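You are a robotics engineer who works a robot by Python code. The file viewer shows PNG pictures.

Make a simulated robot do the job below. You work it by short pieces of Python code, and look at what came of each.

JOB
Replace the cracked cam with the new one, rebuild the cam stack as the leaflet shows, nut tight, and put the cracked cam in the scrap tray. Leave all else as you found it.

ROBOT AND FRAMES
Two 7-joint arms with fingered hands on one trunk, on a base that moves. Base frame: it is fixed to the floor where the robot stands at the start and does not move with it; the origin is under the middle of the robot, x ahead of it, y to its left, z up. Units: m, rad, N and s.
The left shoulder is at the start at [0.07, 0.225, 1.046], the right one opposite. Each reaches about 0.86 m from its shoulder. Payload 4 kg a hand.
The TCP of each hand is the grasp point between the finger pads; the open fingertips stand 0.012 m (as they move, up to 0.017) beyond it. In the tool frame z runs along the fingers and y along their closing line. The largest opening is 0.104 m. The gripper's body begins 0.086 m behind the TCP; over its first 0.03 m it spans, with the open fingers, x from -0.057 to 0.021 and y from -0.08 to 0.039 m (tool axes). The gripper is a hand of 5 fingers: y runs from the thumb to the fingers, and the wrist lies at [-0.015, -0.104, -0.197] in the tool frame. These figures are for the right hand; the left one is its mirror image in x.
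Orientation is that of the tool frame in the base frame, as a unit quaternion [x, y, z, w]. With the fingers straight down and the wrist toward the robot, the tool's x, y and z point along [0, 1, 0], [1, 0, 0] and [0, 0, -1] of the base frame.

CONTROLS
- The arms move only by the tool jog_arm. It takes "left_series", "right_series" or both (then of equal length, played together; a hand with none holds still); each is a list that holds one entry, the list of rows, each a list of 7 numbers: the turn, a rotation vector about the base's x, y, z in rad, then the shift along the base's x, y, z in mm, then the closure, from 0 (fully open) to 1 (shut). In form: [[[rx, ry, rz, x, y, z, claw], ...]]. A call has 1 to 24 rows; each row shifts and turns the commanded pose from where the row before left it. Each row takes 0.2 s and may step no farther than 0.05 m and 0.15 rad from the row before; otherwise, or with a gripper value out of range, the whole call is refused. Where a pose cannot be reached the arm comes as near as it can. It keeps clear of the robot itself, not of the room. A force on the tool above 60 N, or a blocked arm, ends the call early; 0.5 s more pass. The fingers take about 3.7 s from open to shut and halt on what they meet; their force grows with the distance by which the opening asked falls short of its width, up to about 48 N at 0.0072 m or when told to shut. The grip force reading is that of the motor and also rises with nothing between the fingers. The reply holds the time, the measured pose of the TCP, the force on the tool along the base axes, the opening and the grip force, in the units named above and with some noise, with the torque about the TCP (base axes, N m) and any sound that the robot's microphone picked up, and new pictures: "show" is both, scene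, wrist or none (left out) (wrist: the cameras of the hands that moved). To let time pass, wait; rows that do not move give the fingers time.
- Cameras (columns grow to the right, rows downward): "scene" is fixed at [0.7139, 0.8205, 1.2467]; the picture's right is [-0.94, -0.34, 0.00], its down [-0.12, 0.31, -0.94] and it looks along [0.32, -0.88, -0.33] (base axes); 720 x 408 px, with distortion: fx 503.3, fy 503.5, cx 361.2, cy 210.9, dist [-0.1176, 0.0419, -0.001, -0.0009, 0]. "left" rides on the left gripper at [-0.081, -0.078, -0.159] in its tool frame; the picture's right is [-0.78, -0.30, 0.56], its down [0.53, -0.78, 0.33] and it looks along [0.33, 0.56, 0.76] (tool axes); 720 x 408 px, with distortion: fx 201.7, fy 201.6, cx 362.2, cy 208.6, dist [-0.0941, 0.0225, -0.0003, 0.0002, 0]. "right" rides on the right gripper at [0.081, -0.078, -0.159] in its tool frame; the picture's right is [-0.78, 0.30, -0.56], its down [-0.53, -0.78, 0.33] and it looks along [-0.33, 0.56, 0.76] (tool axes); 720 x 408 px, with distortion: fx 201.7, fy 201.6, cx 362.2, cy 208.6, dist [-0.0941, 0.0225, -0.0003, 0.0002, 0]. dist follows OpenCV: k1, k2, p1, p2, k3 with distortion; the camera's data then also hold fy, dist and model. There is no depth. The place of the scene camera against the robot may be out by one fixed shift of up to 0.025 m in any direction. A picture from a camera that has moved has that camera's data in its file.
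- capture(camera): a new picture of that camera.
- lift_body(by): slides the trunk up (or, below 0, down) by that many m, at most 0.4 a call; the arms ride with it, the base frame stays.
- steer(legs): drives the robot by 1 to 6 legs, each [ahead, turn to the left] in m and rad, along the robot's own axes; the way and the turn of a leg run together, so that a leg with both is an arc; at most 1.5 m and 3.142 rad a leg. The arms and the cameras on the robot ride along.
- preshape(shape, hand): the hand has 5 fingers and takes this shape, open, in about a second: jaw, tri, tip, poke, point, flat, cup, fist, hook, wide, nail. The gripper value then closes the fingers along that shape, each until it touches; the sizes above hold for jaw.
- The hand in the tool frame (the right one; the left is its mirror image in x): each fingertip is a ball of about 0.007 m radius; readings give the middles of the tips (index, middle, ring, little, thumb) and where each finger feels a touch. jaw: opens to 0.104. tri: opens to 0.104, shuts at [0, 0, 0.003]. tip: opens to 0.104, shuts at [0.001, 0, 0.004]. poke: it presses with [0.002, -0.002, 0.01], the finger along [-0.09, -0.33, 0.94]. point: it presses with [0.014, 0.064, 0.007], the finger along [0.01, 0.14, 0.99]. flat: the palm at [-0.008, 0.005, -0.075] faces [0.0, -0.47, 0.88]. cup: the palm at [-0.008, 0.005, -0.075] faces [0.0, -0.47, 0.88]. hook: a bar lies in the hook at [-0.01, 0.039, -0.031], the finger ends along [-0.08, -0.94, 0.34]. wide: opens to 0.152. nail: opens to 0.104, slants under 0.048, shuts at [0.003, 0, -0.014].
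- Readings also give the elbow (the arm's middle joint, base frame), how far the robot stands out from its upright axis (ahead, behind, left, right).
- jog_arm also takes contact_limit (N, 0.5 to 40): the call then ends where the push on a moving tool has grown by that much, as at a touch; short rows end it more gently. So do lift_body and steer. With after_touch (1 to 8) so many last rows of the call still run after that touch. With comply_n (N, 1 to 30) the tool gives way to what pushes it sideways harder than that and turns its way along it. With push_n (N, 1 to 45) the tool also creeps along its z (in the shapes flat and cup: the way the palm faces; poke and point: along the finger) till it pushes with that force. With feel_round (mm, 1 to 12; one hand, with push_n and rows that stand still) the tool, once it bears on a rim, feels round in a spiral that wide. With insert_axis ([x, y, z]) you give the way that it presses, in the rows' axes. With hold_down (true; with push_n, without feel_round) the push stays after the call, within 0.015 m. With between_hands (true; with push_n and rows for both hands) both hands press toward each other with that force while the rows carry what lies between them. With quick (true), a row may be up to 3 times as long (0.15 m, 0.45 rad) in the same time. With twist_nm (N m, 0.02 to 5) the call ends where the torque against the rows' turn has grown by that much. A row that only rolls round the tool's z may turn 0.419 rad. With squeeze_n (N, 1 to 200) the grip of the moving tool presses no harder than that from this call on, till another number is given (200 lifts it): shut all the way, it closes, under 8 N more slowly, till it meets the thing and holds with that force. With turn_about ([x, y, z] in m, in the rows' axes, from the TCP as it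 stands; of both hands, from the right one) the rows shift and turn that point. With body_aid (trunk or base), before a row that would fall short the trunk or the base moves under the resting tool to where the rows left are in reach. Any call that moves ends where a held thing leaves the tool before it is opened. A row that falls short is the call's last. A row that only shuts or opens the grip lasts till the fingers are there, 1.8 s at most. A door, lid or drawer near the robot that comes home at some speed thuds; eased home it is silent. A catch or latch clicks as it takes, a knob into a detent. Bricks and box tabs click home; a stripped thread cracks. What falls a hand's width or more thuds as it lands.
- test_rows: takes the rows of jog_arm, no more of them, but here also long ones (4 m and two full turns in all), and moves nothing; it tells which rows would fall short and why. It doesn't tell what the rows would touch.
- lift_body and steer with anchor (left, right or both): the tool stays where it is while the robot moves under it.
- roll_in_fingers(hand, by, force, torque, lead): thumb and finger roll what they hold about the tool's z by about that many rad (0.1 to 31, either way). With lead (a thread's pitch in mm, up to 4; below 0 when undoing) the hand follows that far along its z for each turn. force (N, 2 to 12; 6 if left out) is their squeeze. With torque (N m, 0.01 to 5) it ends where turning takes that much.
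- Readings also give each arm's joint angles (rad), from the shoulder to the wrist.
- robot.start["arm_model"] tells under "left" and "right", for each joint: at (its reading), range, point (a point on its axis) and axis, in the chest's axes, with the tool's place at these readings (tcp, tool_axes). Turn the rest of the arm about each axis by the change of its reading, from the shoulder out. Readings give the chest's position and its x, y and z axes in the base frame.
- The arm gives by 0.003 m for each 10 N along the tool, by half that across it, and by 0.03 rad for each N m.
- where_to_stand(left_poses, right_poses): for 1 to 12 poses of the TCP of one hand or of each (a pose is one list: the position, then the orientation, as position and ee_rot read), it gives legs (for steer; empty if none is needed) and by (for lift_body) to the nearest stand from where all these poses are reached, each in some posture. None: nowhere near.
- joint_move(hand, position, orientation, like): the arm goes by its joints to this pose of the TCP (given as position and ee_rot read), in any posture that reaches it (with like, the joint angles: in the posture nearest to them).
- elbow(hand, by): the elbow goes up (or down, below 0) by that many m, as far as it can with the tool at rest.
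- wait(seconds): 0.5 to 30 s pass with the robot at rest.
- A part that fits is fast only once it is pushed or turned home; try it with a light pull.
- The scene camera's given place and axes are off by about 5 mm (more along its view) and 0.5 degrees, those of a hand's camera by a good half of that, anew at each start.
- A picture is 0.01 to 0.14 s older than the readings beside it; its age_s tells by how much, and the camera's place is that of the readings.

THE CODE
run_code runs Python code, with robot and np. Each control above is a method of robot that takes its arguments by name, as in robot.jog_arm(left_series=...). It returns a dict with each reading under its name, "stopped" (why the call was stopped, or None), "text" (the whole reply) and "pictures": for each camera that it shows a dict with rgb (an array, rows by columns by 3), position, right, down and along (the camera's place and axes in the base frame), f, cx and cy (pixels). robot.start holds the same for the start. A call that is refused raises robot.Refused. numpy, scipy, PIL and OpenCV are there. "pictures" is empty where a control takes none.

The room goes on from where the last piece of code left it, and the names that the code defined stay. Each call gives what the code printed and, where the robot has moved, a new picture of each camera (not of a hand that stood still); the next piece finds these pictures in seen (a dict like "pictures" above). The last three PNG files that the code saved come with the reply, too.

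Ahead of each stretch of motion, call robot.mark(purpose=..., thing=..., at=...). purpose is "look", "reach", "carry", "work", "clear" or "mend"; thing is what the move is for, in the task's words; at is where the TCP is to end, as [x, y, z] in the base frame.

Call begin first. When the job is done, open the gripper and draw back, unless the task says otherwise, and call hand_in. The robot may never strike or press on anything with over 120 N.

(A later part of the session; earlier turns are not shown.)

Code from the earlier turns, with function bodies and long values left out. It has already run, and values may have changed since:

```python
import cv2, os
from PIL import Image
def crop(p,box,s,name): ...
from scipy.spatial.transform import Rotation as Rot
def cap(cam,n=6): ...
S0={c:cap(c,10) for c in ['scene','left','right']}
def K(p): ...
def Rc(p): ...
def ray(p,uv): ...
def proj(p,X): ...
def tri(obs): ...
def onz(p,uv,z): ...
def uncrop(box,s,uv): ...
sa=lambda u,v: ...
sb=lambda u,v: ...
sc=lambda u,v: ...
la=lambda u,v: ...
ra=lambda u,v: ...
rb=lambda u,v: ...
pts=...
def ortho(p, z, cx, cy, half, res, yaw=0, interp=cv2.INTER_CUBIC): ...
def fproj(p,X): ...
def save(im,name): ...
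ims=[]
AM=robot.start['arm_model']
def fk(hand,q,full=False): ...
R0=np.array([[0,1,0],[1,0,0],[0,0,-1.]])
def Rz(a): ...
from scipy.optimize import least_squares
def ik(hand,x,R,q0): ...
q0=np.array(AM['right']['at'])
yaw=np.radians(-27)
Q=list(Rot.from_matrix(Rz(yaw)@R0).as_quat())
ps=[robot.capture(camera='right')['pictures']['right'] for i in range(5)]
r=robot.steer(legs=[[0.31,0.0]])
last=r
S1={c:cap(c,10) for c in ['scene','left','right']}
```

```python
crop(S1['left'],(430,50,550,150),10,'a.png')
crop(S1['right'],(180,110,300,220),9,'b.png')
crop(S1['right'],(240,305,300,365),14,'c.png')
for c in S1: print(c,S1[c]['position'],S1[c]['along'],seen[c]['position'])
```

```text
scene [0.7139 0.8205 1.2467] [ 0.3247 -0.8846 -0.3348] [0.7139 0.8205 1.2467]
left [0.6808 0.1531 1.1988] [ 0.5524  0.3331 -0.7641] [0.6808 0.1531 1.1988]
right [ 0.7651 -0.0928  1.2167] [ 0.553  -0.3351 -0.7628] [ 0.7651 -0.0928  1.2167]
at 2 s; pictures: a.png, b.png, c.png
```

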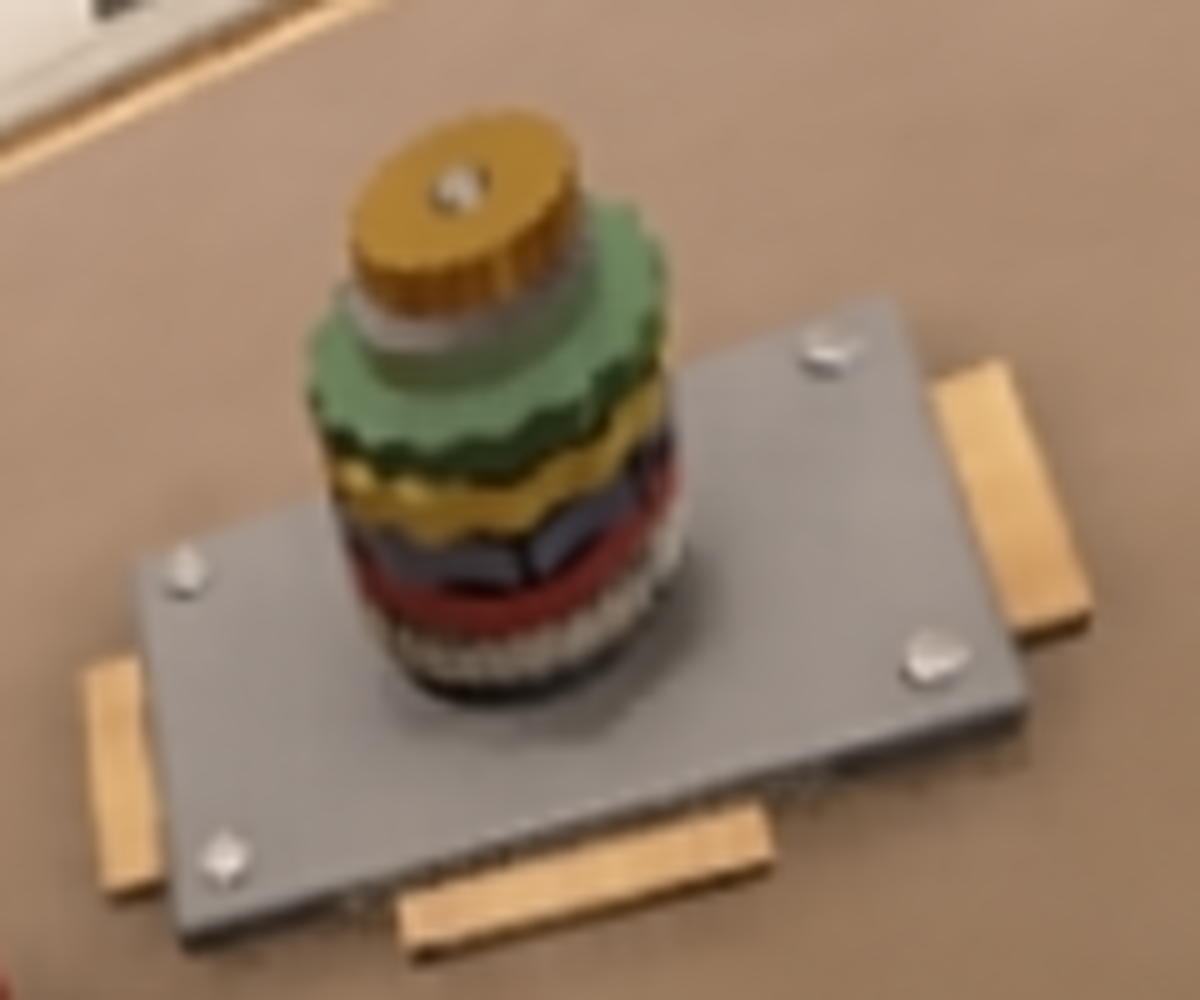

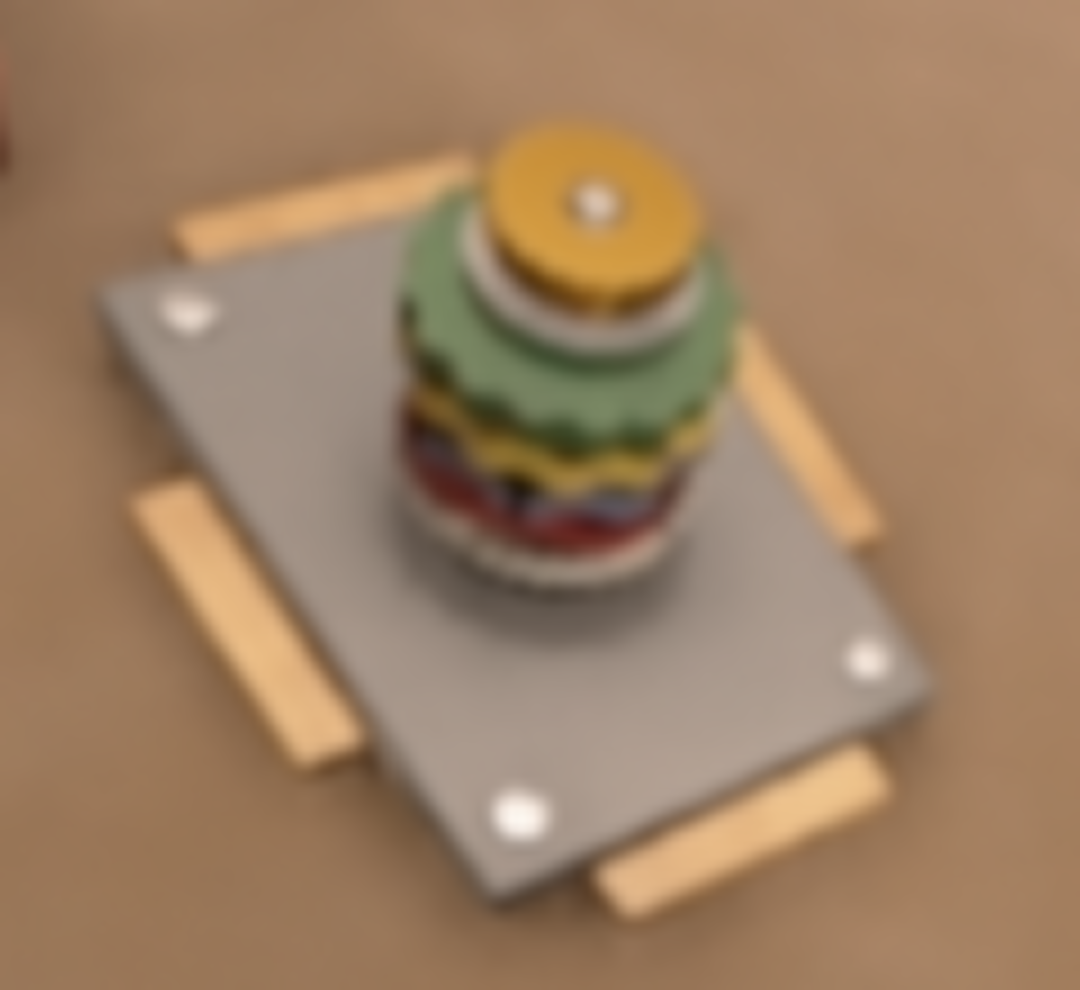

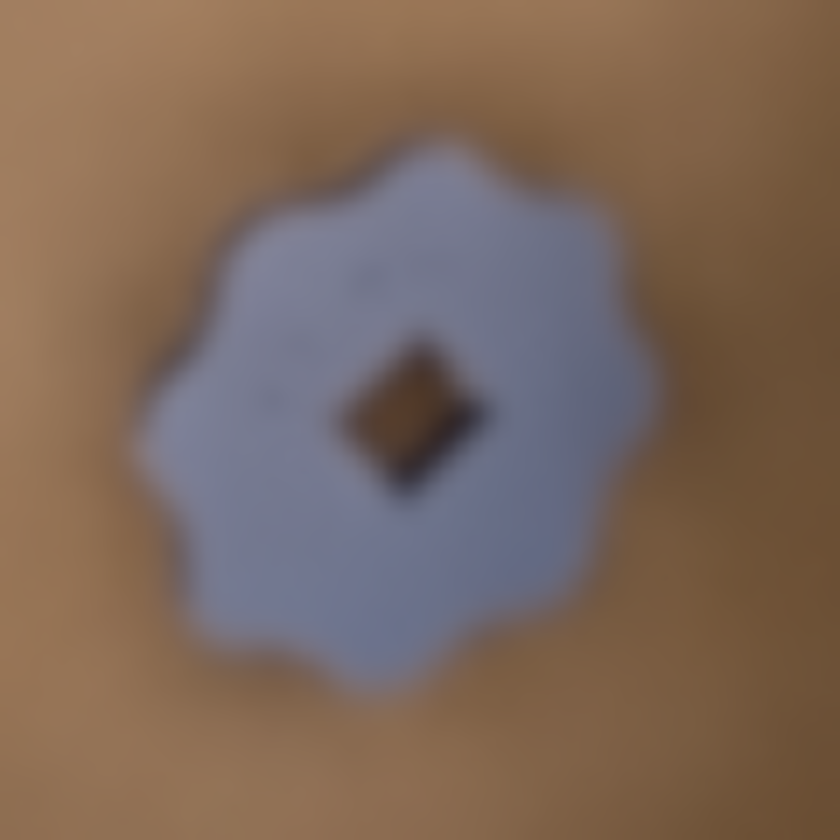

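```python
def pose(r,h): return np.array(r[h+'_position']),Rot.from_quat(r[h+'_ee_rot']).as_matrix()
def tipsW(r,h):
    x,R=pose(r,h); return x+np.array(r[h+'_fingertips'])@R.T
def view(p,box,s,name=None,polys=(),pts=(),gamma=1.0):
    x0,y0,x1,y1=box
    im=cv2.resize(np.ascontiguousarray(p['rgb'][y0:y1,x0:x1]).astype(np.float32),None,fx=s,fy=s,interpolation=cv2.INTER_CUBIC)
    im=(255*(np.clip(im,0,255)/255)**gamma).astype(np.uint8).copy()
    T=lambda X:((fproj(p,X)-[x0,y0]+.5)*s-.5)
    for P in polys:
        col=(0,255,0)
        if isinstance(P,tuple): P,col=P
        cv2.polylines(im,[np.round(T(P)*16).astype(np.int32)],False,col,1,cv2.LINE_AA,4)
    for X in pts:
        cv2.drawMarker(im,tuple(int(v) for v in np.round(T(X))),(255,0,0),cv2.MARKER_CROSS,10,1)
    if name: save(im,name)
    return im
def ball(p,c,rad=0.007):
    d=c-p['position'];d/=np.linalg.norm(d);a=np.cross(d,[0.3,0.2,1]);a/=np.linalg.norm(a);b=np.cross(d,a)
    t=np.linspace(0,2*np.pi,40)[:,None];return c+rad*(np.cos(t)*a+np.sin(t)*b)
def circ(c,rad,z=None):
    t=np.linspace(0,2*np.pi,80);c=np.array([c[0],c[1],c[2] if z is None else z]);return c+rad*np.c_[np.cos(t),np.sin(t),0*t]
r1=last
view(S1['right'],(310,170,430,330),7,'a.png',[ball(S1['right'],c) for c in tipsW(r1,'right')],gamma=.7)
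view(S1['left'],(300,170,420,330),7,'b.png',[ball(S1['left'],c) for c in tipsW(r1,'left')],gamma=.7)
view(S1['scene'],(425,90,570,245),7,'c.png',[ball(S1['scene'],c) for h in ['left','right'] for c in tipsW(r1,h)],gamma=.7)
for h in ['left','right']:
  for r_,S_ in [(robot.start,S0),(r1,S1)]:
    x,R=pose(r_,h);print(h,R.T@(S_[h]['position']-x),(Rc(S_[h])@R).ravel())
```

```text
left [-0.0809 -0.0781 -0.1593] [-0.7759 -0.2965  0.5568  0.5349 -0.7772  0.3315  0.3345  0.555   0.7616]
left [-0.0814 -0.0775 -0.1604] [-0.7769 -0.2943  0.5566  0.5333 -0.7775  0.3333  0.3347  0.5558  0.761 ]
right [ 0.0811 -0.076  -0.1557] [-0.7765  0.2955 -0.5565 -0.5341 -0.7774  0.3324 -0.3343  0.5553  0.7615]
right [ 0.0809 -0.0782 -0.1566] [-0.7767  0.2939 -0.5571 -0.5345 -0.7754  0.3361 -0.3332  0.5588  0.7594]
at 2 s; pictures: a.png, b.png, c.png
```

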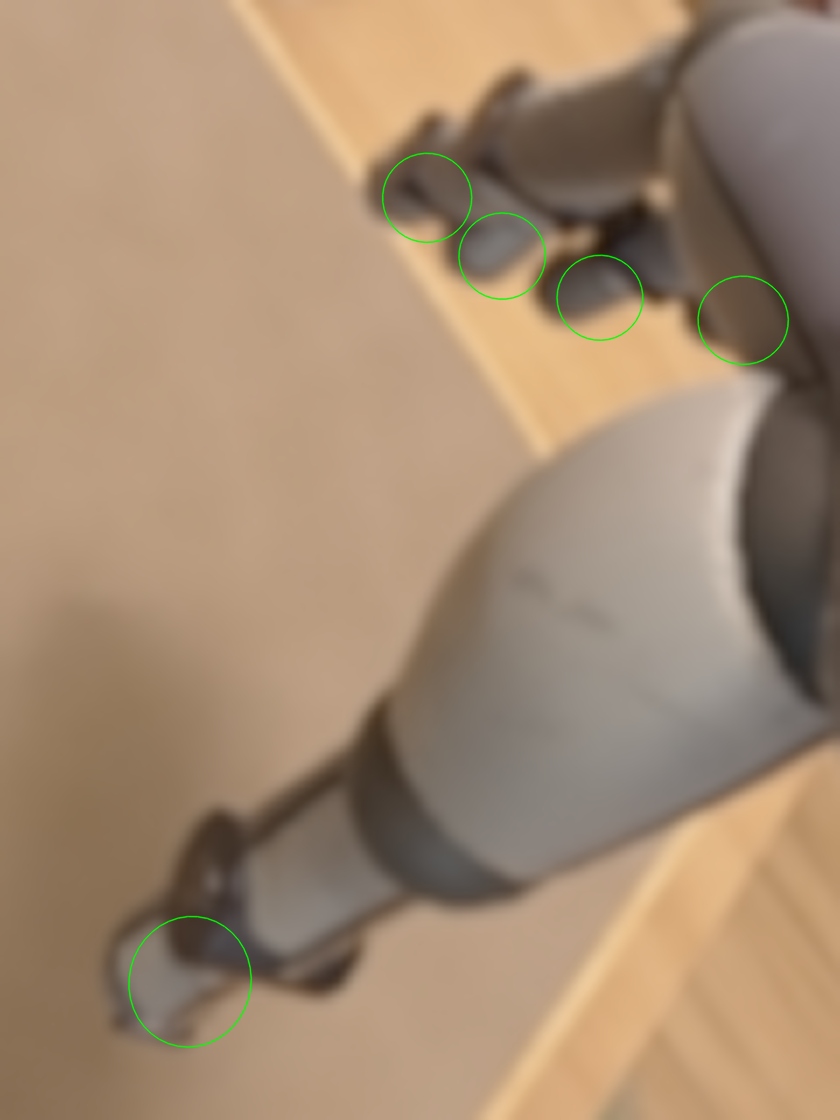

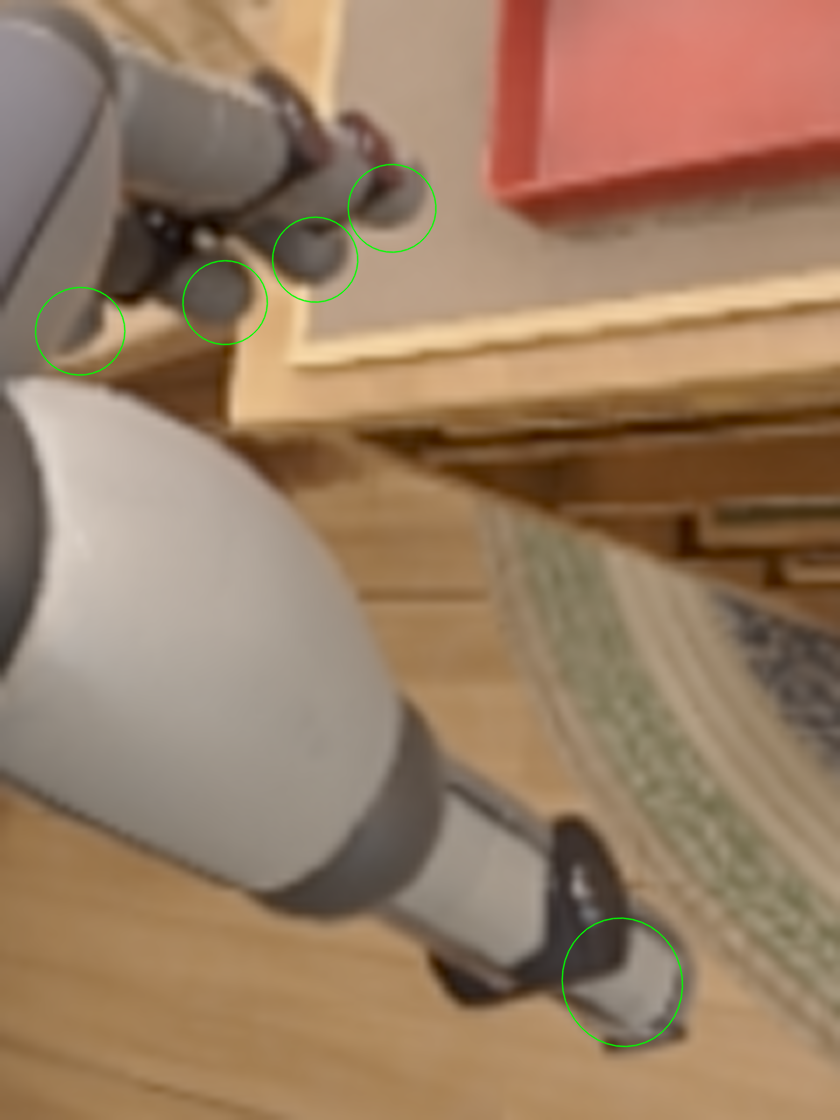

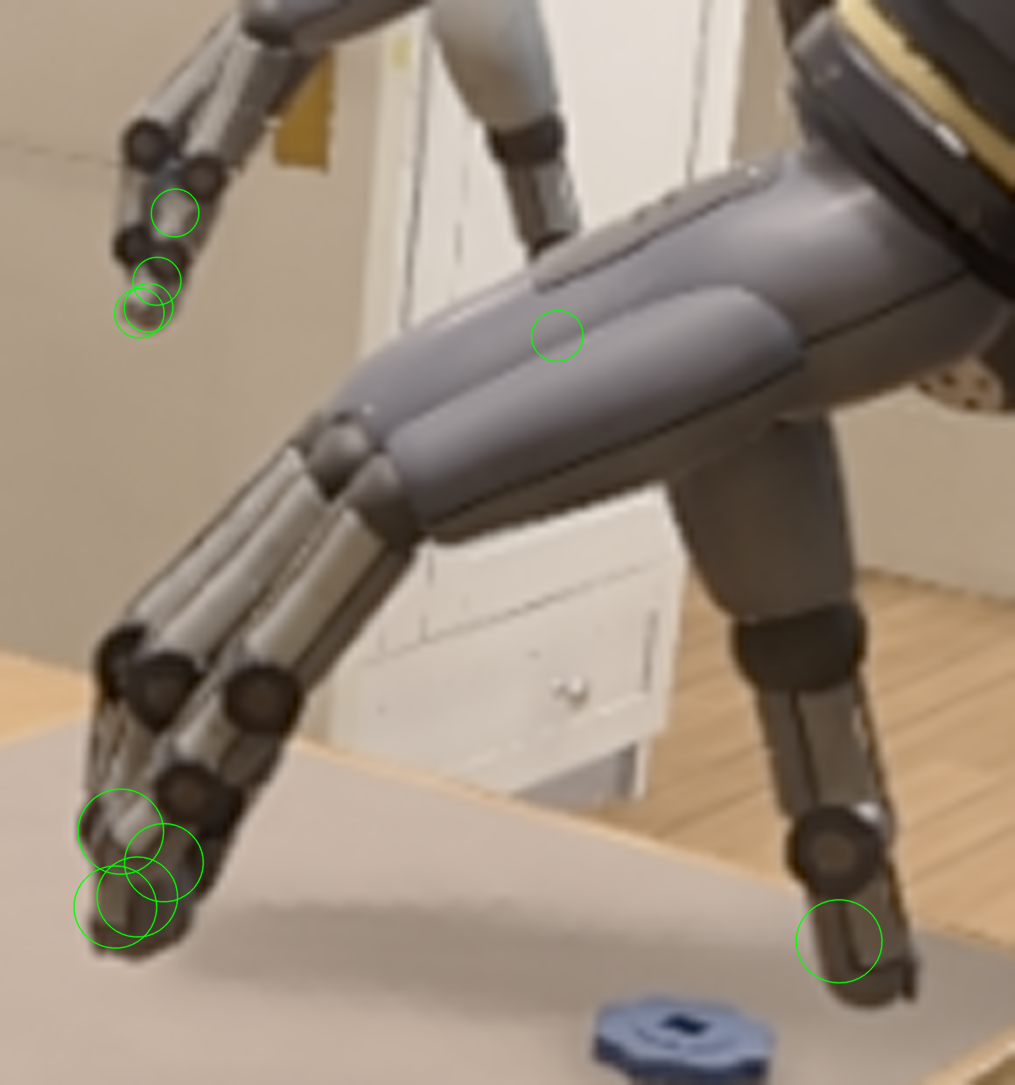

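```python
view(S1['left'],(300,0,570,215),5,'a.png')
view(S1['right'],(0,0,280,160),5,'b.png')
view(S1['right'],(255,0,515,180),5,'c.png');
```

```text
at 2 s; pictures: a.png, b.png, c.png
```

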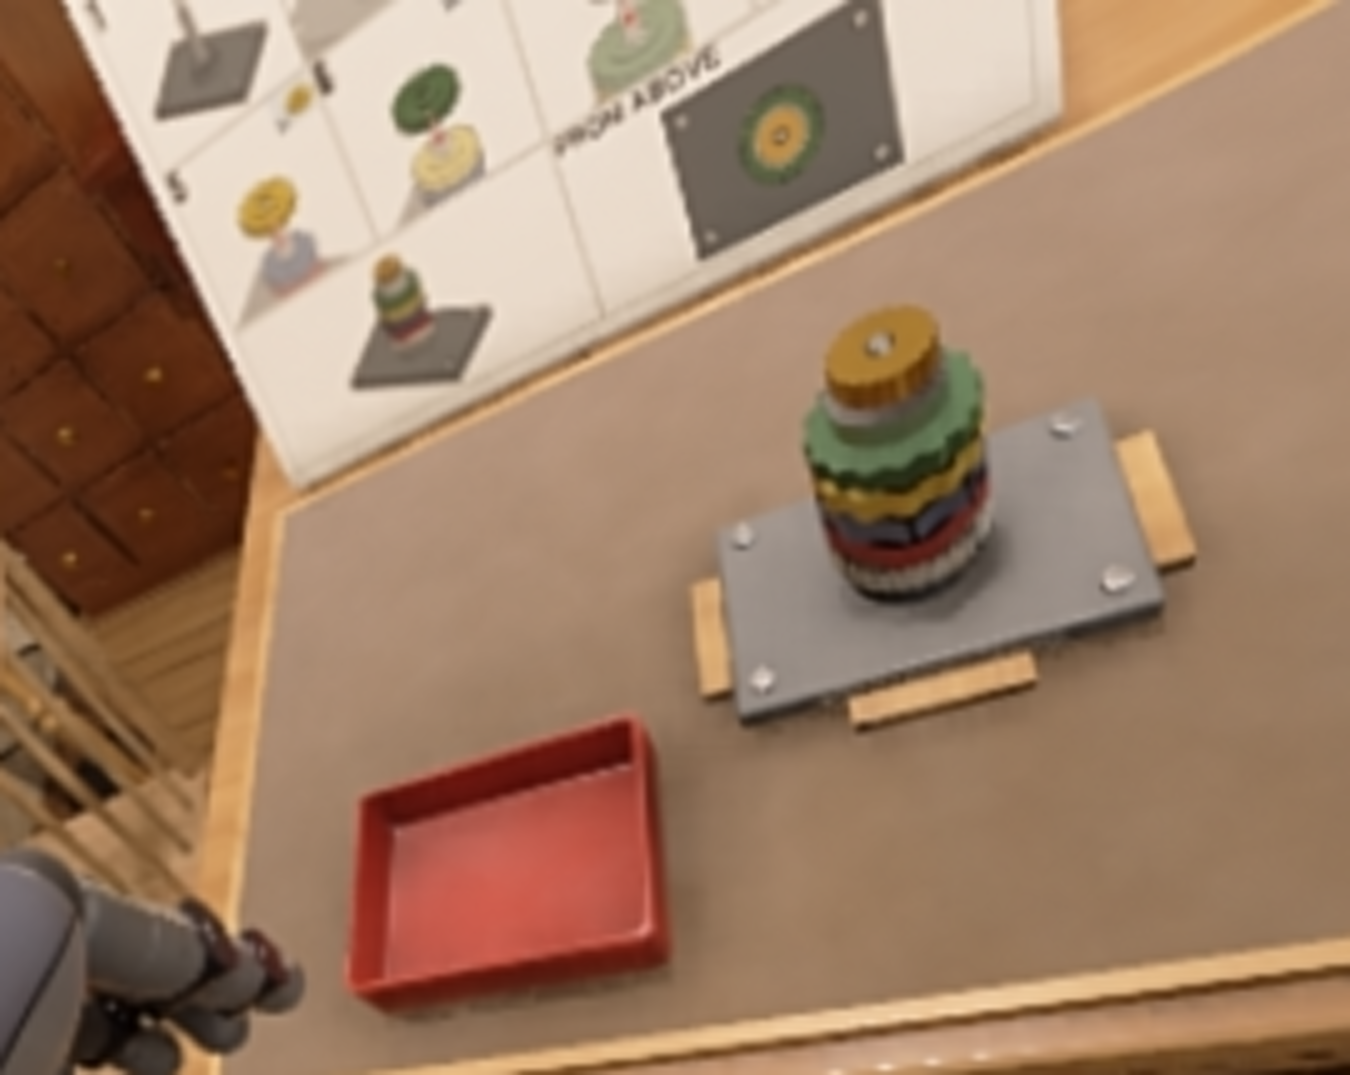

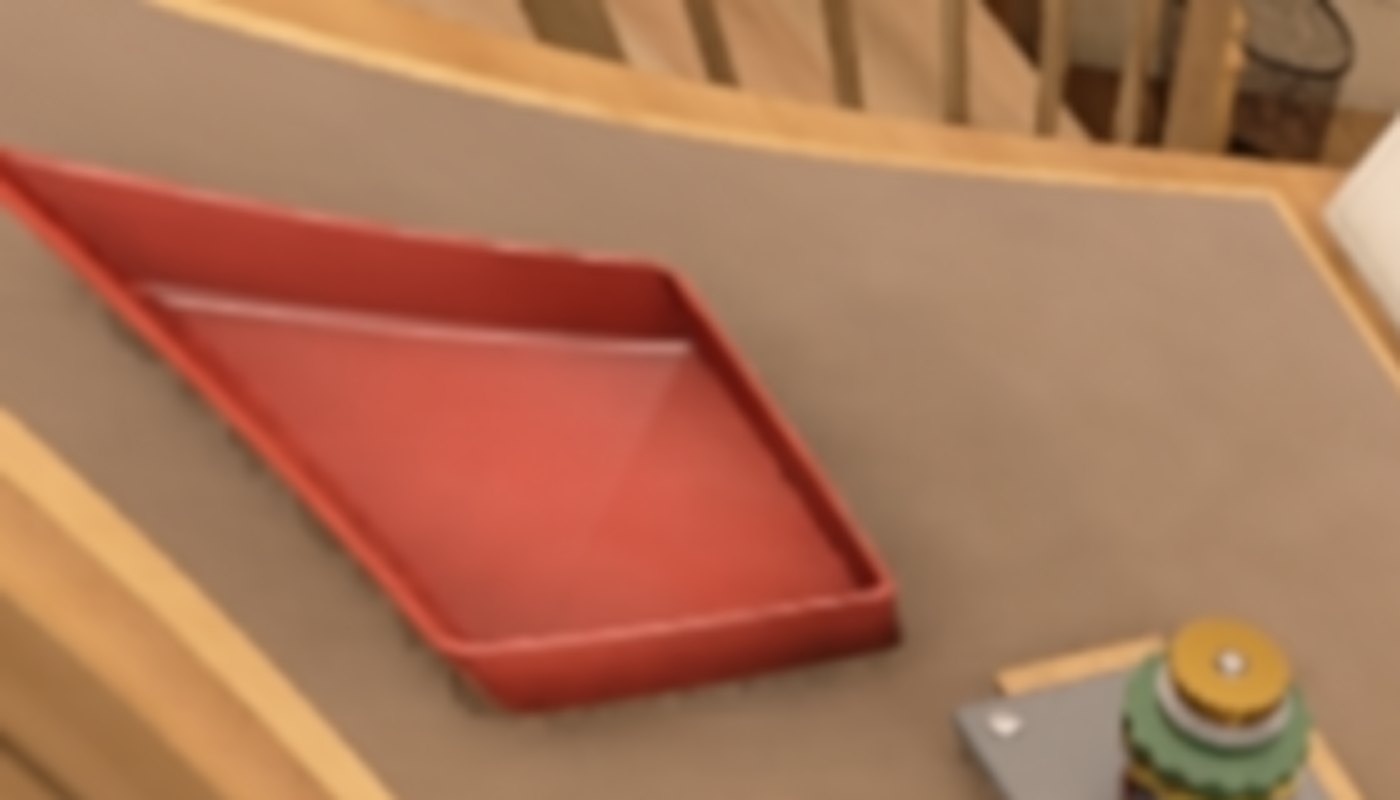

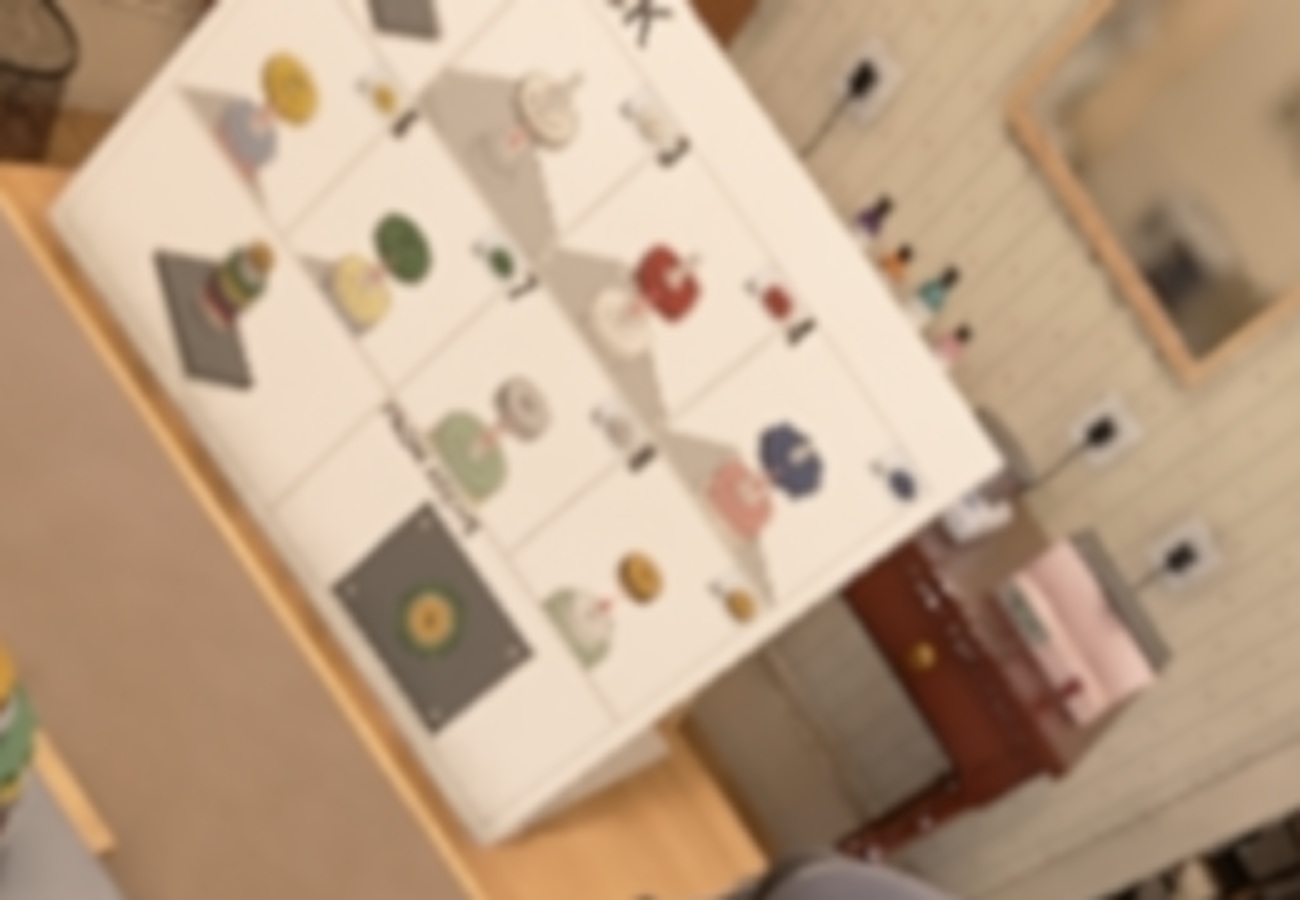

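```python
VIEWS={'s':(S0['scene'],'scene'),'l0':(S0['left'],'left'),'r0':(S0['right'],'right'),'l1':(S1['left'],'left'),'r1':(S1['right'],'right')}
OBS={}
def add(k,v,uv): OBS.setdefault(k,{})[v]=np.array(uv,float)
for k,v in pts.items():
    if k.startswith('mat'): continue
    for n,u in zip(['s','l0','r0'],v):
        if u is not None: add(k,n,u)
del OBS['screw_nl']['r0']
U=lambda b,s:(lambda u,v:uncrop(b,s,(u,v)))
f=U((430,50),10)
for k,uv in dict(nuttop=(461,191),screw_fl=(186,572),screw_nl=(226,858),screw_nr=(934,659),screw_fr=(831,351),pl_nl=(180,928),pl_nr=(1027,700),pl_fr=(888,290),pl_fl=(133,558)).items(): add(k,'l1',f(*uv))
f=U((180,110),9)
for k,uv in dict(nuttop=(595,204),screw_nl=(188,311),screw_nr=(521,815),screw_fr=(868,660),pl_nl=(97,290),pl_nr=(497,897),pl_fr=(933,683)).items(): add(k,'r1',f(*uv))
for k,uv in dict(pl_nl=(480,835),pl_nr=(983,598),pl_fl=(90,642)).items(): add(k,'s',sa(*uv))
add('newhole','r1',uncrop((240,305),14,(412,418)))
f=U((300,0),5)
for k,uv in dict(tray_nl=(352,987),tray_nr=(655,930),tray_fr=(637,716),tray_fl=(362,798),lf_c=(781,135),lf_y=(268,207),lf_g=(426,99),lf_tl=(663,114),lf_bl=(700,262),lf_br=(905,160),lf_p1=(351,388),lf_p2=(493,306)).items(): add(k,'l1',f(*uv))
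f=U((0,0),5)
for k,uv in dict(tray_nr=(455,650),tray_fr=(888,590),tray_fl=(672,266)).items(): add(k,'r1',f(*uv))
f=U((255,0),5)
for k,uv in dict(lf_c=(429,620),lf_y=(290,89),lf_g=(402,247),lf_tl=(429,501),lf_bl=(331,588),lf_br=(435,738),lf_tr=(536,655),lf_p1=(154,251),lf_n=(640,577),lf_corner=(1002,463),lf_b=(790,460),lf_r=(667,284)).items(): add(k,'r1',f(*uv))
f=U((310,0),8)
for k,uv in dict(lf_c=(499,632),lf_g=(475,198),lf_tl=(499,492),lf_bl=(381,600),lf_br=(501,773),lf_tr=(624,665),lf_p1=(169,203),lf_n=(749,574),lf_corner=(1165,428),lf_b=(924,433),lf_r=(784,234)).items(): add(k,'r0',f(*uv))
f=U((110,90),5)
for k,uv in dict(lf_c=(956,607),lf_y=(339,527),lf_g=(576,474),lf_tl=(842,556),lf_bl=(893,709),lf_br=(1068,653),lf_tr=(1017,510),lf_n=(975,380),lf_corner=(965,42),lf_b=(913,204),lf_r=(722,235)).items(): add(k,'s',f(*uv))
for k,uv in dict(lf_c=(365,32),lf_br=(449,45),lf_p1=(79,245),lf_p2=(177,175)).items(): add(k,'l0',la(*uv))
def corr(p,d):
    q=dict(p);R=Rc(p);q['position']=np.array(p['position'])+R.T@d[:3]
    R2=Rot.from_rotvec(d[3:]).as_matrix().T@R;q['right'],q['down'],q['along']=R2;return q
# fingertip observations (view, world point, uv, sigma)
tR=tipsW(r1,'right');tL=tipsW(r1,'left')
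FT=[('r1',tR[1],uncrop((310,170),7,(485,251)),1.),('r1',tR[2],uncrop((310,170),7,(574,289)),1.),('r1',tR[0],uncrop((310,170),7,(404,189)),1.),('r1',tR[4],uncrop((310,170),7,(162,966)),2.),
('l1',tL[1],uncrop((300,170),7,(311,254)),1.),('l1',tL[2],uncrop((300,170),7,(215,291)),1.),('l1',tL[0],uncrop((300,170),7,(388,197)),1.),('l1',tL[4],uncrop((300,170),7,(635,977)),2.),
('s',tR[0],uncrop((425,90),7,(143,310)),1.),('s',tL[4],uncrop((425,90),7,(866,962)),2.)]
def BA(verbose=True):
    global CAL,PT,DV
    vs=list(VIEWS);ks=[k for k in OBS if len(OBS[k])>1];cs=['scene','left','right']
    X0=np.array([tri([(VIEWS[v][0],u) for v,u in OBS[k].items()])[0] for k in ks])
    def un(x): return dict(zip(cs,x[:18].reshape(3,6))),dict(zip(vs,x[18:18+6*len(vs)].reshape(-1,6))),dict(zip(ks,x[18+6*len(vs):].reshape(-1,3)))
    def f(x,det=False):
        C,D,P=un(x);res=[];dd={}
        cv={v:corr(VIEWS[v][0],C[VIEWS[v][1]]+D[v]) for v in vs}
        for v in vs:
            kk=[k for k in ks if v in OBS[k]]
            e=fproj(cv[v],np.array([P[k] for k in kk]))-np.array([OBS[k][v] for k in kk]);res.append(e.ravel()/0.3);dd[v]=dict(zip(kk,e.round(1).tolist()))
        for v,X,uv,s in FT: res.append((fproj(cv[v],X)-uv)/s)
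        dd['ft']=[(fproj(cv[v],X)-uv).round(1).tolist() for v,X,uv,s in FT]
        res.append(C['scene']/[.012,.012,.012,.007,.007,.007])
        for c in cs[1:]: res.append(C[c]/[.0025,.0025,.003,.005,.005,.005])
        for v in vs: res.append(D[v]/[.0005,.0005,.0005,.0015,.0015,.0015])
        for g in ['screw','pl_','tray']:
            z=np.array([P[k][2] for k in ks if k.startswith(g)]);res.append((z-z.mean())/0.0004)
        return dd if det else np.concatenate(res)
    s=least_squares(f,np.r_[np.zeros(18+6*len(vs)),X0.ravel()],loss='soft_l1',x_scale=1e-3)
    CAL,DV,PT=un(s.x)
    if verbose:
        for c in CAL: print(c,CAL[c])
        for v in DV: print(v,DV[v])
        for k in PT: print(k,PT[k])
        for v,d in f(s.x,True).items(): print(v,d)
BA()
```

```text
scene [-0.0068 -0.011   0.002  -0.0148  0.0007 -0.0052]
left [-0.0004  0.0017  0.003  -0.0012  0.0019  0.004 ]
right [ 0.0037  0.0011 -0.0002 -0.0011  0.0028  0.0018]
s [-0.     -0.      0.     -0.0003  0.     -0.0002]
l0 [ 0.     -0.      0.0002 -0.0006 -0.0001  0.0004]
r0 [ 0.0004 -0.0001  0.0001 -0.0003  0.0009  0.0005]
l1 [-0.      0.0001 -0.0002  0.0005  0.0003 -0.0001]
r1 [-0.0003  0.0002 -0.0001  0.0002 -0.0006 -0.0004]
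nuttop [ 0.9562 -0.0004  0.9473]
newhole [ 0.734  -0.187   0.8501]
screw_nl [0.949  0.0692 0.8539]
screw_nr [ 0.8962 -0.0352  0.8538]
screw_fl [1.0173 0.0352 0.854 ]
screw_fr [ 0.9645 -0.0692  0.8537]
tray_nl [0.9318 0.2713 0.8666]
tray_nr [0.8744 0.1585 0.8669]
tray_fr [0.9603 0.1169 0.8671]
tray_fl [1.0177 0.2296 0.8667]
pl_nl [0.9433 0.0836 0.8504]
pl_nr [ 0.8815 -0.0403  0.8501]
pl_fr [ 0.9699 -0.0839  0.8507]
pl_fl [1.032  0.0392 0.8506]
lf_c [ 1.2024 -0.1083  0.8702]
lf_y [1.3585 0.0977 0.9527]
lf_g [1.3128 0.0071 0.9526]
lf_tl [ 1.2383 -0.0735  0.8999]
lf_bl [ 1.2089 -0.058   0.8403]
lf_br [ 1.1661 -0.1446  0.8404]
lf_p1 [1.31   0.1178 0.8626]
lf_p2 [1.2723 0.0316 0.8622]
lf_tr [ 1.1961 -0.1592  0.9001]
lf_n [ 1.2235 -0.1755  0.9542]
lf_corner [ 1.2678 -0.2641  1.0926]
lf_b [ 1.2619 -0.1948  1.0287]
lf_r [ 1.307  -0.1041  1.0288]
s {'nuttop': [0.2, 0.4], 'newhole': [-0.0, 0.0], 'screw_nl': [0.4, 0.3], 'screw_nr': [-0.0, -0.0], 'screw_fl': [-0.0, 0.2], 'tray_nl': [-0.0, -0.4], 'tray_nr': [0.3, 0.2], 'tray_fr': [0.1, 0.4], 'tray_fl': [-0.7, -0.3], 'pl_nl': [-0.6, -0.7], 'pl_nr': [-0.0, -0.5], 'pl_fl': [-0.3, -0.1], 'lf_c': [0.1, -0.0], 'lf_y': [0.1, 0.2], 'lf_g': [0.1, 0.1], 'lf_tl': [0.0, 0.4], 'lf_bl': [-0.1, -0.0], 'lf_br': [-0.1, -0.1], 'lf_tr': [0.0, -0.0], 'lf_n': [-0.1, -0.1], 'lf_corner': [-0.0, 0.1], 'lf_b': [-0.0, -0.1], 'lf_r': [0.0, 0.0]}
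l0 {'nuttop': [-0.7, 0.2], 'newhole': [-0.1, -0.0], 'screw_nl': [-0.0, -0.1], 'screw_nr': [-0.1, 0.4], 'screw_fl': [0.1, -0.1], 'screw_fr': [0.1, 0.4], 'tray_nl': [-0.1, 0.7], 'tray_nr': [0.3, -1.5], 'tray_fr': [0.4, -0.6], 'tray_fl': [0.0, -0.1], 'lf_c': [-0.1, -0.0], 'lf_br': [0.4, -0.0], 'lf_p1': [-0.1, 0.0], 'lf_p2': [0.0, -0.0]}
r0 {'nuttop': [0.3, -0.3], 'newhole': [-0.0, 0.1], 'screw_nr': [0.4, 0.1], 'screw_fr': [0.0, -0.3], 'tray_nl': [-0.1, -0.0], 'tray_nr': [0.1, -0.5], 'tray_fr': [0.2, 0.7], 'tray_fl': [-0.0, 0.0], 'lf_c': [0.0, 0.0], 'lf_g': [0.0, -0.1], 'lf_tl': [0.1, -0.0], 'lf_bl': [-0.4, -0.0], 'lf_br': [-0.1, 0.0], 'lf_p1': [-0.1, 0.1], 'lf_tr': [0.1, 0.3], 'lf_n': [0.0, -0.0], 'lf_corner': [-0.2, -0.1], 'lf_b': [-0.1, -0.0], 'lf_r': [0.0, 0.1]}
l1 {'nuttop': [-0.0, -0.2], 'screw_nl': [-0.0, -0.0], 'screw_nr': [0.0, -0.2], 'screw_fl': [-0.0, -0.0], 'screw_fr': [0.2, -0.3], 'tray_nl': [0.1, -0.0], 'tray_nr': [-1.1, 0.3], 'tray_fr': [-0.6, 0.3], 'tray_fl': [0.2, -0.0], 'pl_nl': [0.1, 0.3], 'pl_nr': [0.0, -0.0], 'pl_fr': [-0.2, 0.4], 'pl_fl': [0.3, 0.4], 'lf_c': [-0.0, 0.2], 'lf_y': [-0.1, -0.0], 'lf_g': [-0.2, 0.1], 'lf_tl': [0.0, -0.3], 'lf_bl': [0.2, -0.1], 'lf_br': [0.1, -0.0], 'lf_p1': [-0.0, -0.1], 'lf_p2': [-0.0, 0.0]}
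r1 {'nuttop': [0.1, 0.1], 'newhole': [0.0, 0.0], 'screw_nl': [0.1, -0.3], 'screw_nr': [-0.2, -0.0], 'screw_fr': [-0.1, -0.1], 'tray_nr': [0.1, 0.1], 'tray_fr': [0.1, -0.2], 'tray_fl': [-0.5, 0.3], 'pl_nl': [-0.1, 0.1], 'pl_nr': [-0.1, -0.0], 'pl_fr': [0.5, 0.3], 'lf_c': [0.2, -0.0], 'lf_y': [0.2, -0.1], 'lf_g': [0.2, 0.1], 'lf_tl': [-0.2, -0.1], 'lf_bl': [-0.0, 0.0], 'lf_br': [-0.2, -0.1], 'lf_p1': [-0.0, -0.0], 'lf_tr': [-0.1, -0.2], 'lf_n': [-0.1, 0.1], 'lf_corner': [0.2, 0.1], 'lf_b': [-0.0, 0.1], 'lf_r': [0.0, -0.1]}
ft [[-1.1, -0.7], [0.2, -0.1], [-0.3, -0.1], [-0.5, 0.2], [0.2, -0.9], [0.9, 0.1], [0.3, -0.3], [-1.0, -0.1], [3.2, -1.4], [1.7, -0.1]]
at 2 s; pictures: none, as the robot has not moved
```

```python
def CV(v): return corr(VIEWS[v][0],CAL[VIEWS[v][1]]+DV[v])
AX=np.array([0.9564,-0.0002])
def side(p,c,off=0.0,z0=0.835,z1=0.96,half=0.035,res=0.000125,gamma=.8):
    d=np.array(p['position'][:2])-c[:2];d/=np.linalg.norm(d);t=np.array([-d[1],d[0]])
    a=np.arange(-half,half,res);z=np.arange(z1,z0,-res);A,Z=np.meshgrid(a,z)
    P=np.stack([c[0]+off*d[0]+A*t[0],c[1]+off*d[1]+A*t[1],Z],-1);uv=fproj(p,P).astype(np.float32)
    im=cv2.remap(p['rgb'].astype(np.float32),uv[...,0],uv[...,1],cv2.INTER_CUBIC);im=(255*(np.clip(im,0,255)/255)**gamma).astype(np.uint8).copy()
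    for zz in np.arange(np.ceil(z0*200)/200,z1,0.005):
        y=int(round((z1-zz)/res));cv2.line(im,(0,y),(14,y),(0,0,0));cv2.line(im,(len(a)//2-4,y),(len(a)//2+4,y),(0,255,255));cv2.putText(im,'%d'%round(zz*1000),(16,y+4),0,.4,(0,0,0))
    for aa in np.arange(-half+.005,half,0.005):
        x=int(round((aa+half)/res));cv2.line(im,(x,0),(x,10),(0,0,0));cv2.putText(im,'%d'%round(aa*1000),(x-8,22),0,.35,(0,0,0))
    return im
save(np.hstack([side(CV('s'),AX,o) for o in [0,0.015,0.026]]),'a.png')
save(np.hstack([ortho(CV(v),0.9465,*AX,0.03,0.000125) for v in ['s','l1','r1']]),'b.png')
save(np.hstack([ortho(CV(v),0.849,0.734,-0.187,0.04,0.0002) for v in ['s','l0','r0','r1']]),'c.png')
```

```text
at 2 s; pictures: a.png, b.png, c.png
```

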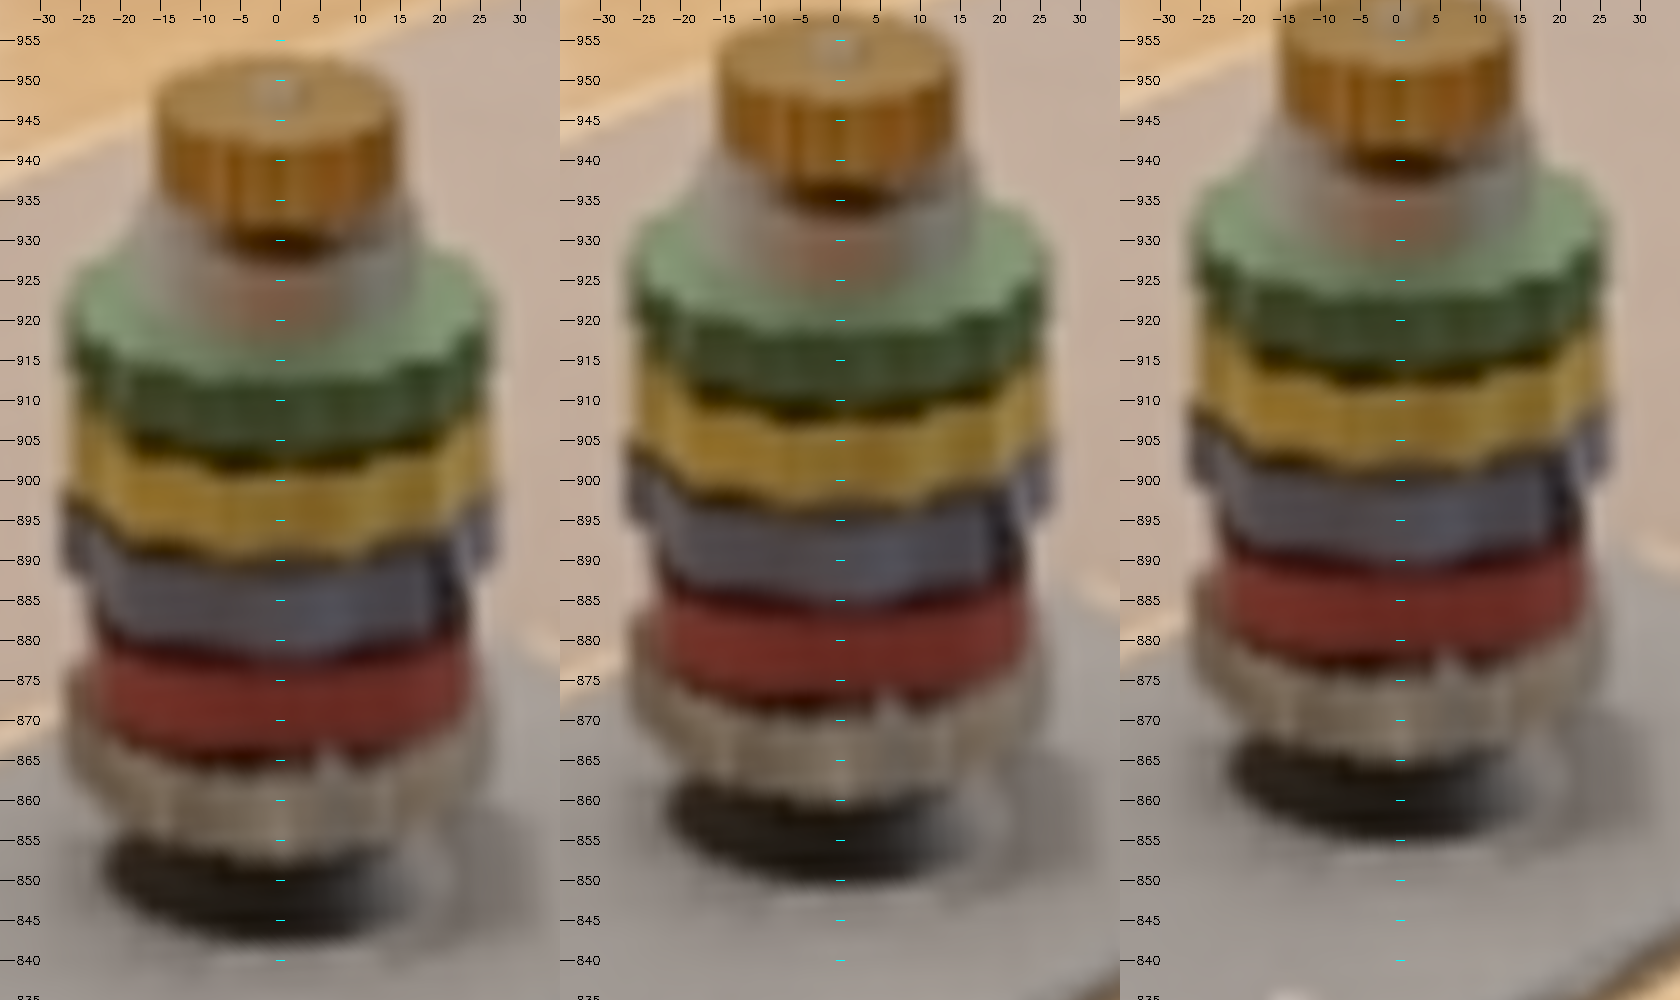

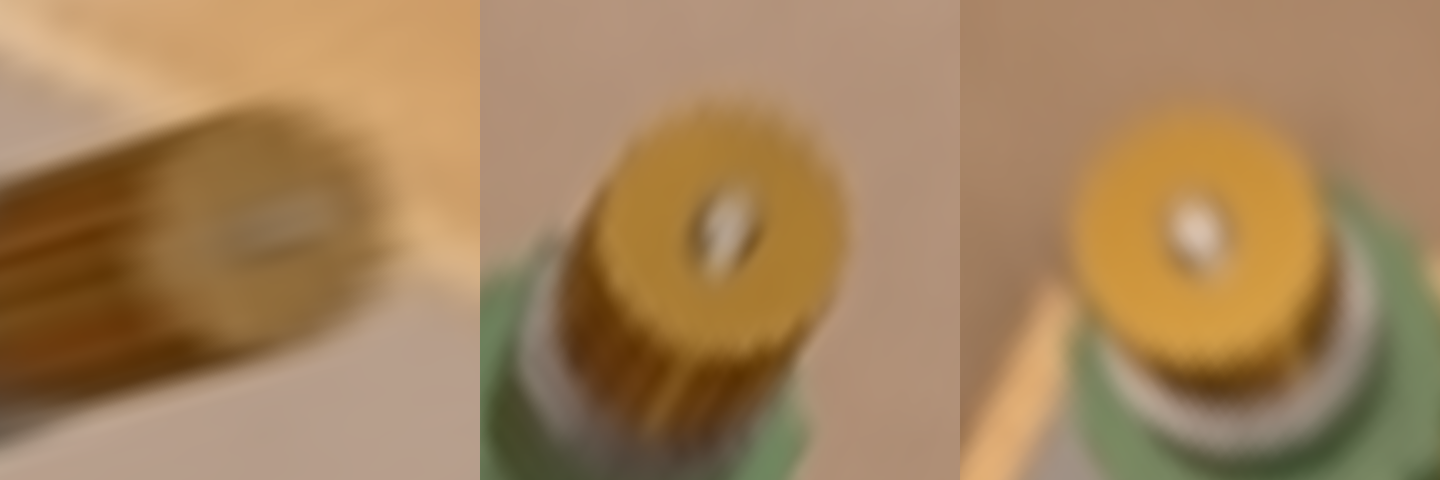

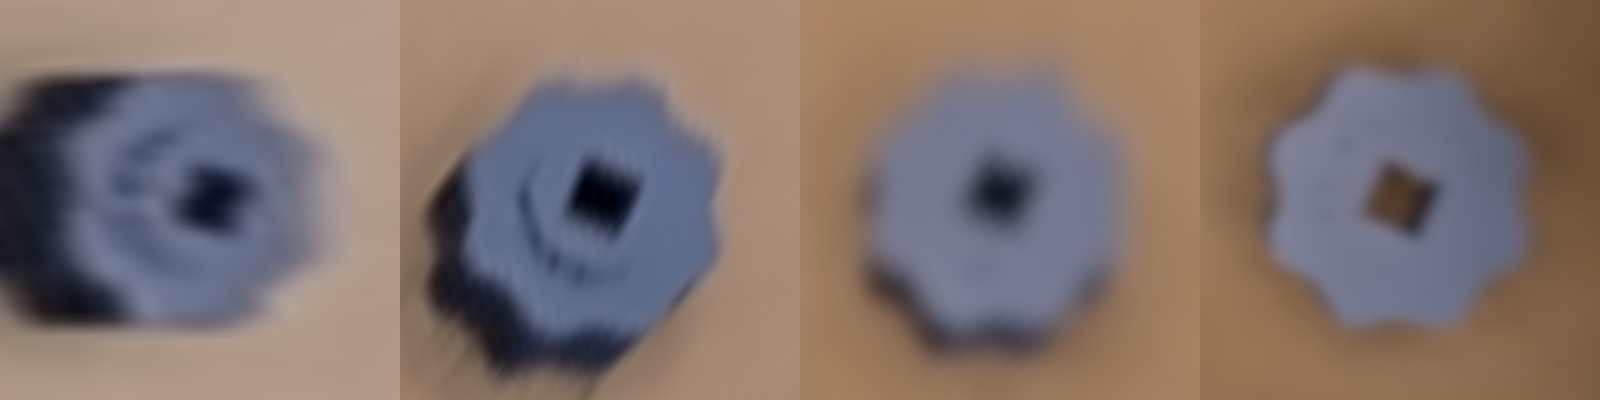

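```python
from scipy.interpolate import splprep, splev
def Rt(yaw): return Rz(yaw)@R0
def claw(w): return float(np.clip(1-w/0.104,0,1))
CMD={'x':np.array(last['right_position']),'R':pose(last,'right')[1],'c':0.0}
def brief(r):
    x,R=pose(r,'right');e=Rot.from_matrix(R@R0.T).as_euler('zyx')
    print('t',r['clock'],'stopped:',r['stopped'],'| pos',x,'cmd',CMD['x'],'yaw,ry,rx deg',np.degrees(e).round(2))
    print('  F',r['right_force'],'T',r['right_ft_torque'],'w',r['right_width'],'grip',r['right_grip_force'],'q',r['right_joint angles'],'chest',r['chest position'])
    print('  tips',r['right_fingertips'])
    for k in r:
        if k not in robot.start and not k.startswith('left'): print('  ',k,r[k])
def mkrows(way,R=None,c=None,n=None,speed=0.15,blend=0.02,cspan=(0,1),rspan=(0,1)):
    P=[CMD['x']]+[np.array(w,float) for w in way]
    pts_=[P[0]]
    for i in range(1,len(P)-1):
        a,b,d=P[i-1],P[i],P[i+1];l1=np.linalg.norm(a-b);l2=np.linalg.norm(d-b)
        p0=b+(a-b)/l1*min(blend,l1*(1 if i==1 else .5));p2=b+(d-b)/l2*min(blend,l2*(1 if i==len(P)-2 else .5))
        for t in np.linspace(0,1,12): pts_.append((1-t)**2*p0+2*t*(1-t)*b+t*t*p2)
    pts_.append(P[-1]);pts_=np.array(pts_);s=np.r_[0,np.cumsum(np.linalg.norm(np.diff(pts_,axis=0),axis=1)+1e-12)]
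    R=CMD['R'] if R is None else R;c=CMD['c'] if c is None else c
    rv=Rot.from_matrix(R@CMD['R'].T).as_rotvec()
    if n is None: n=int(np.clip(np.ceil(max(s[-1]/speed/0.2,np.linalg.norm(rv)/0.07/(rspan[1]-rspan[0]),2)),1,24))
    t=np.linspace(0,1,n+1);u=0.35*t+0.65*(3*t*t-2*t**3)
    X=np.stack([np.interp(u*s[-1],s,pts_[:,k]) for k in range(3)],1)
    fr=lambda sp:np.clip((u-sp[0])/(sp[1]-sp[0]),0,1)
    ur=fr(rspan);uc=fr(cspan)
    rows=[[*(rv*(ur[i+1]-ur[i])),*((X[i+1]-X[i])*1000),CMD['c']+(c-CMD['c'])*uc[i+1]] for i in range(n)]
    return [[float(v) for v in row] for row in rows]
LOG=[]
def jog(rows,quiet=False,**kw):
    global last
    r=robot.jog_arm(right_series=[rows],**kw);last=r;LOG.append(r)
    for row in rows:
        CMD['x']=CMD['x']+np.array(row[3:6])/1000;CMD['R']=Rot.from_rotvec(row[:3]).as_matrix()@CMD['R']
    CMD['c']=rows[-1][6]
    if not quiet: brief(r)
    if r['stopped']: sync()
    return r
def sync(rot=False):
    CMD['x']=np.array(last['right_position'])
    if rot: CMD['R']=pose(last,'right')[1]
YAW=np.radians(18.4)
AX=np.array([0.9566,-0.0002])
for way,yw in [([[*AX,1.01],[*AX,0.975],[*AX,0.89]],YAW),([[*AX,1.01],[0.94,0.18,0.98],[0.94,0.18,0.855]],0.7),([[0.734,-0.187,0.95],[0.734,-0.187,0.85]],0.4)]:
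    print(robot.test_rows(right_series=[mkrows(way,Rt(yw),claw(.05),rspan=(0,.6))])['text'])
```

```text
every row is in reach
right fingertips at the last pose, as now bent (base frame): [[1.007, 0.024, 0.888], [1.013, 0.008, 0.887], [1.018, -0.008, 0.891], [1.021, -0.023, 0.91], [0.898, -0.019, 0.888]]
every row is in reach
right fingertips at the last pose, as now bent (base frame): [[0.978, 0.222, 0.853], [0.989, 0.21, 0.852], [1.0, 0.197, 0.856], [1.008, 0.184, 0.875], [0.892, 0.142, 0.853]]
every row is in reach
right fingertips at the last pose, as now bent (base frame): [[0.782, -0.159, 0.848], [0.79, -0.174, 0.847], [0.796, -0.19, 0.851], [0.8, -0.204, 0.87], [0.677, -0.21, 0.849]]
at 2 s; pictures: scene
```

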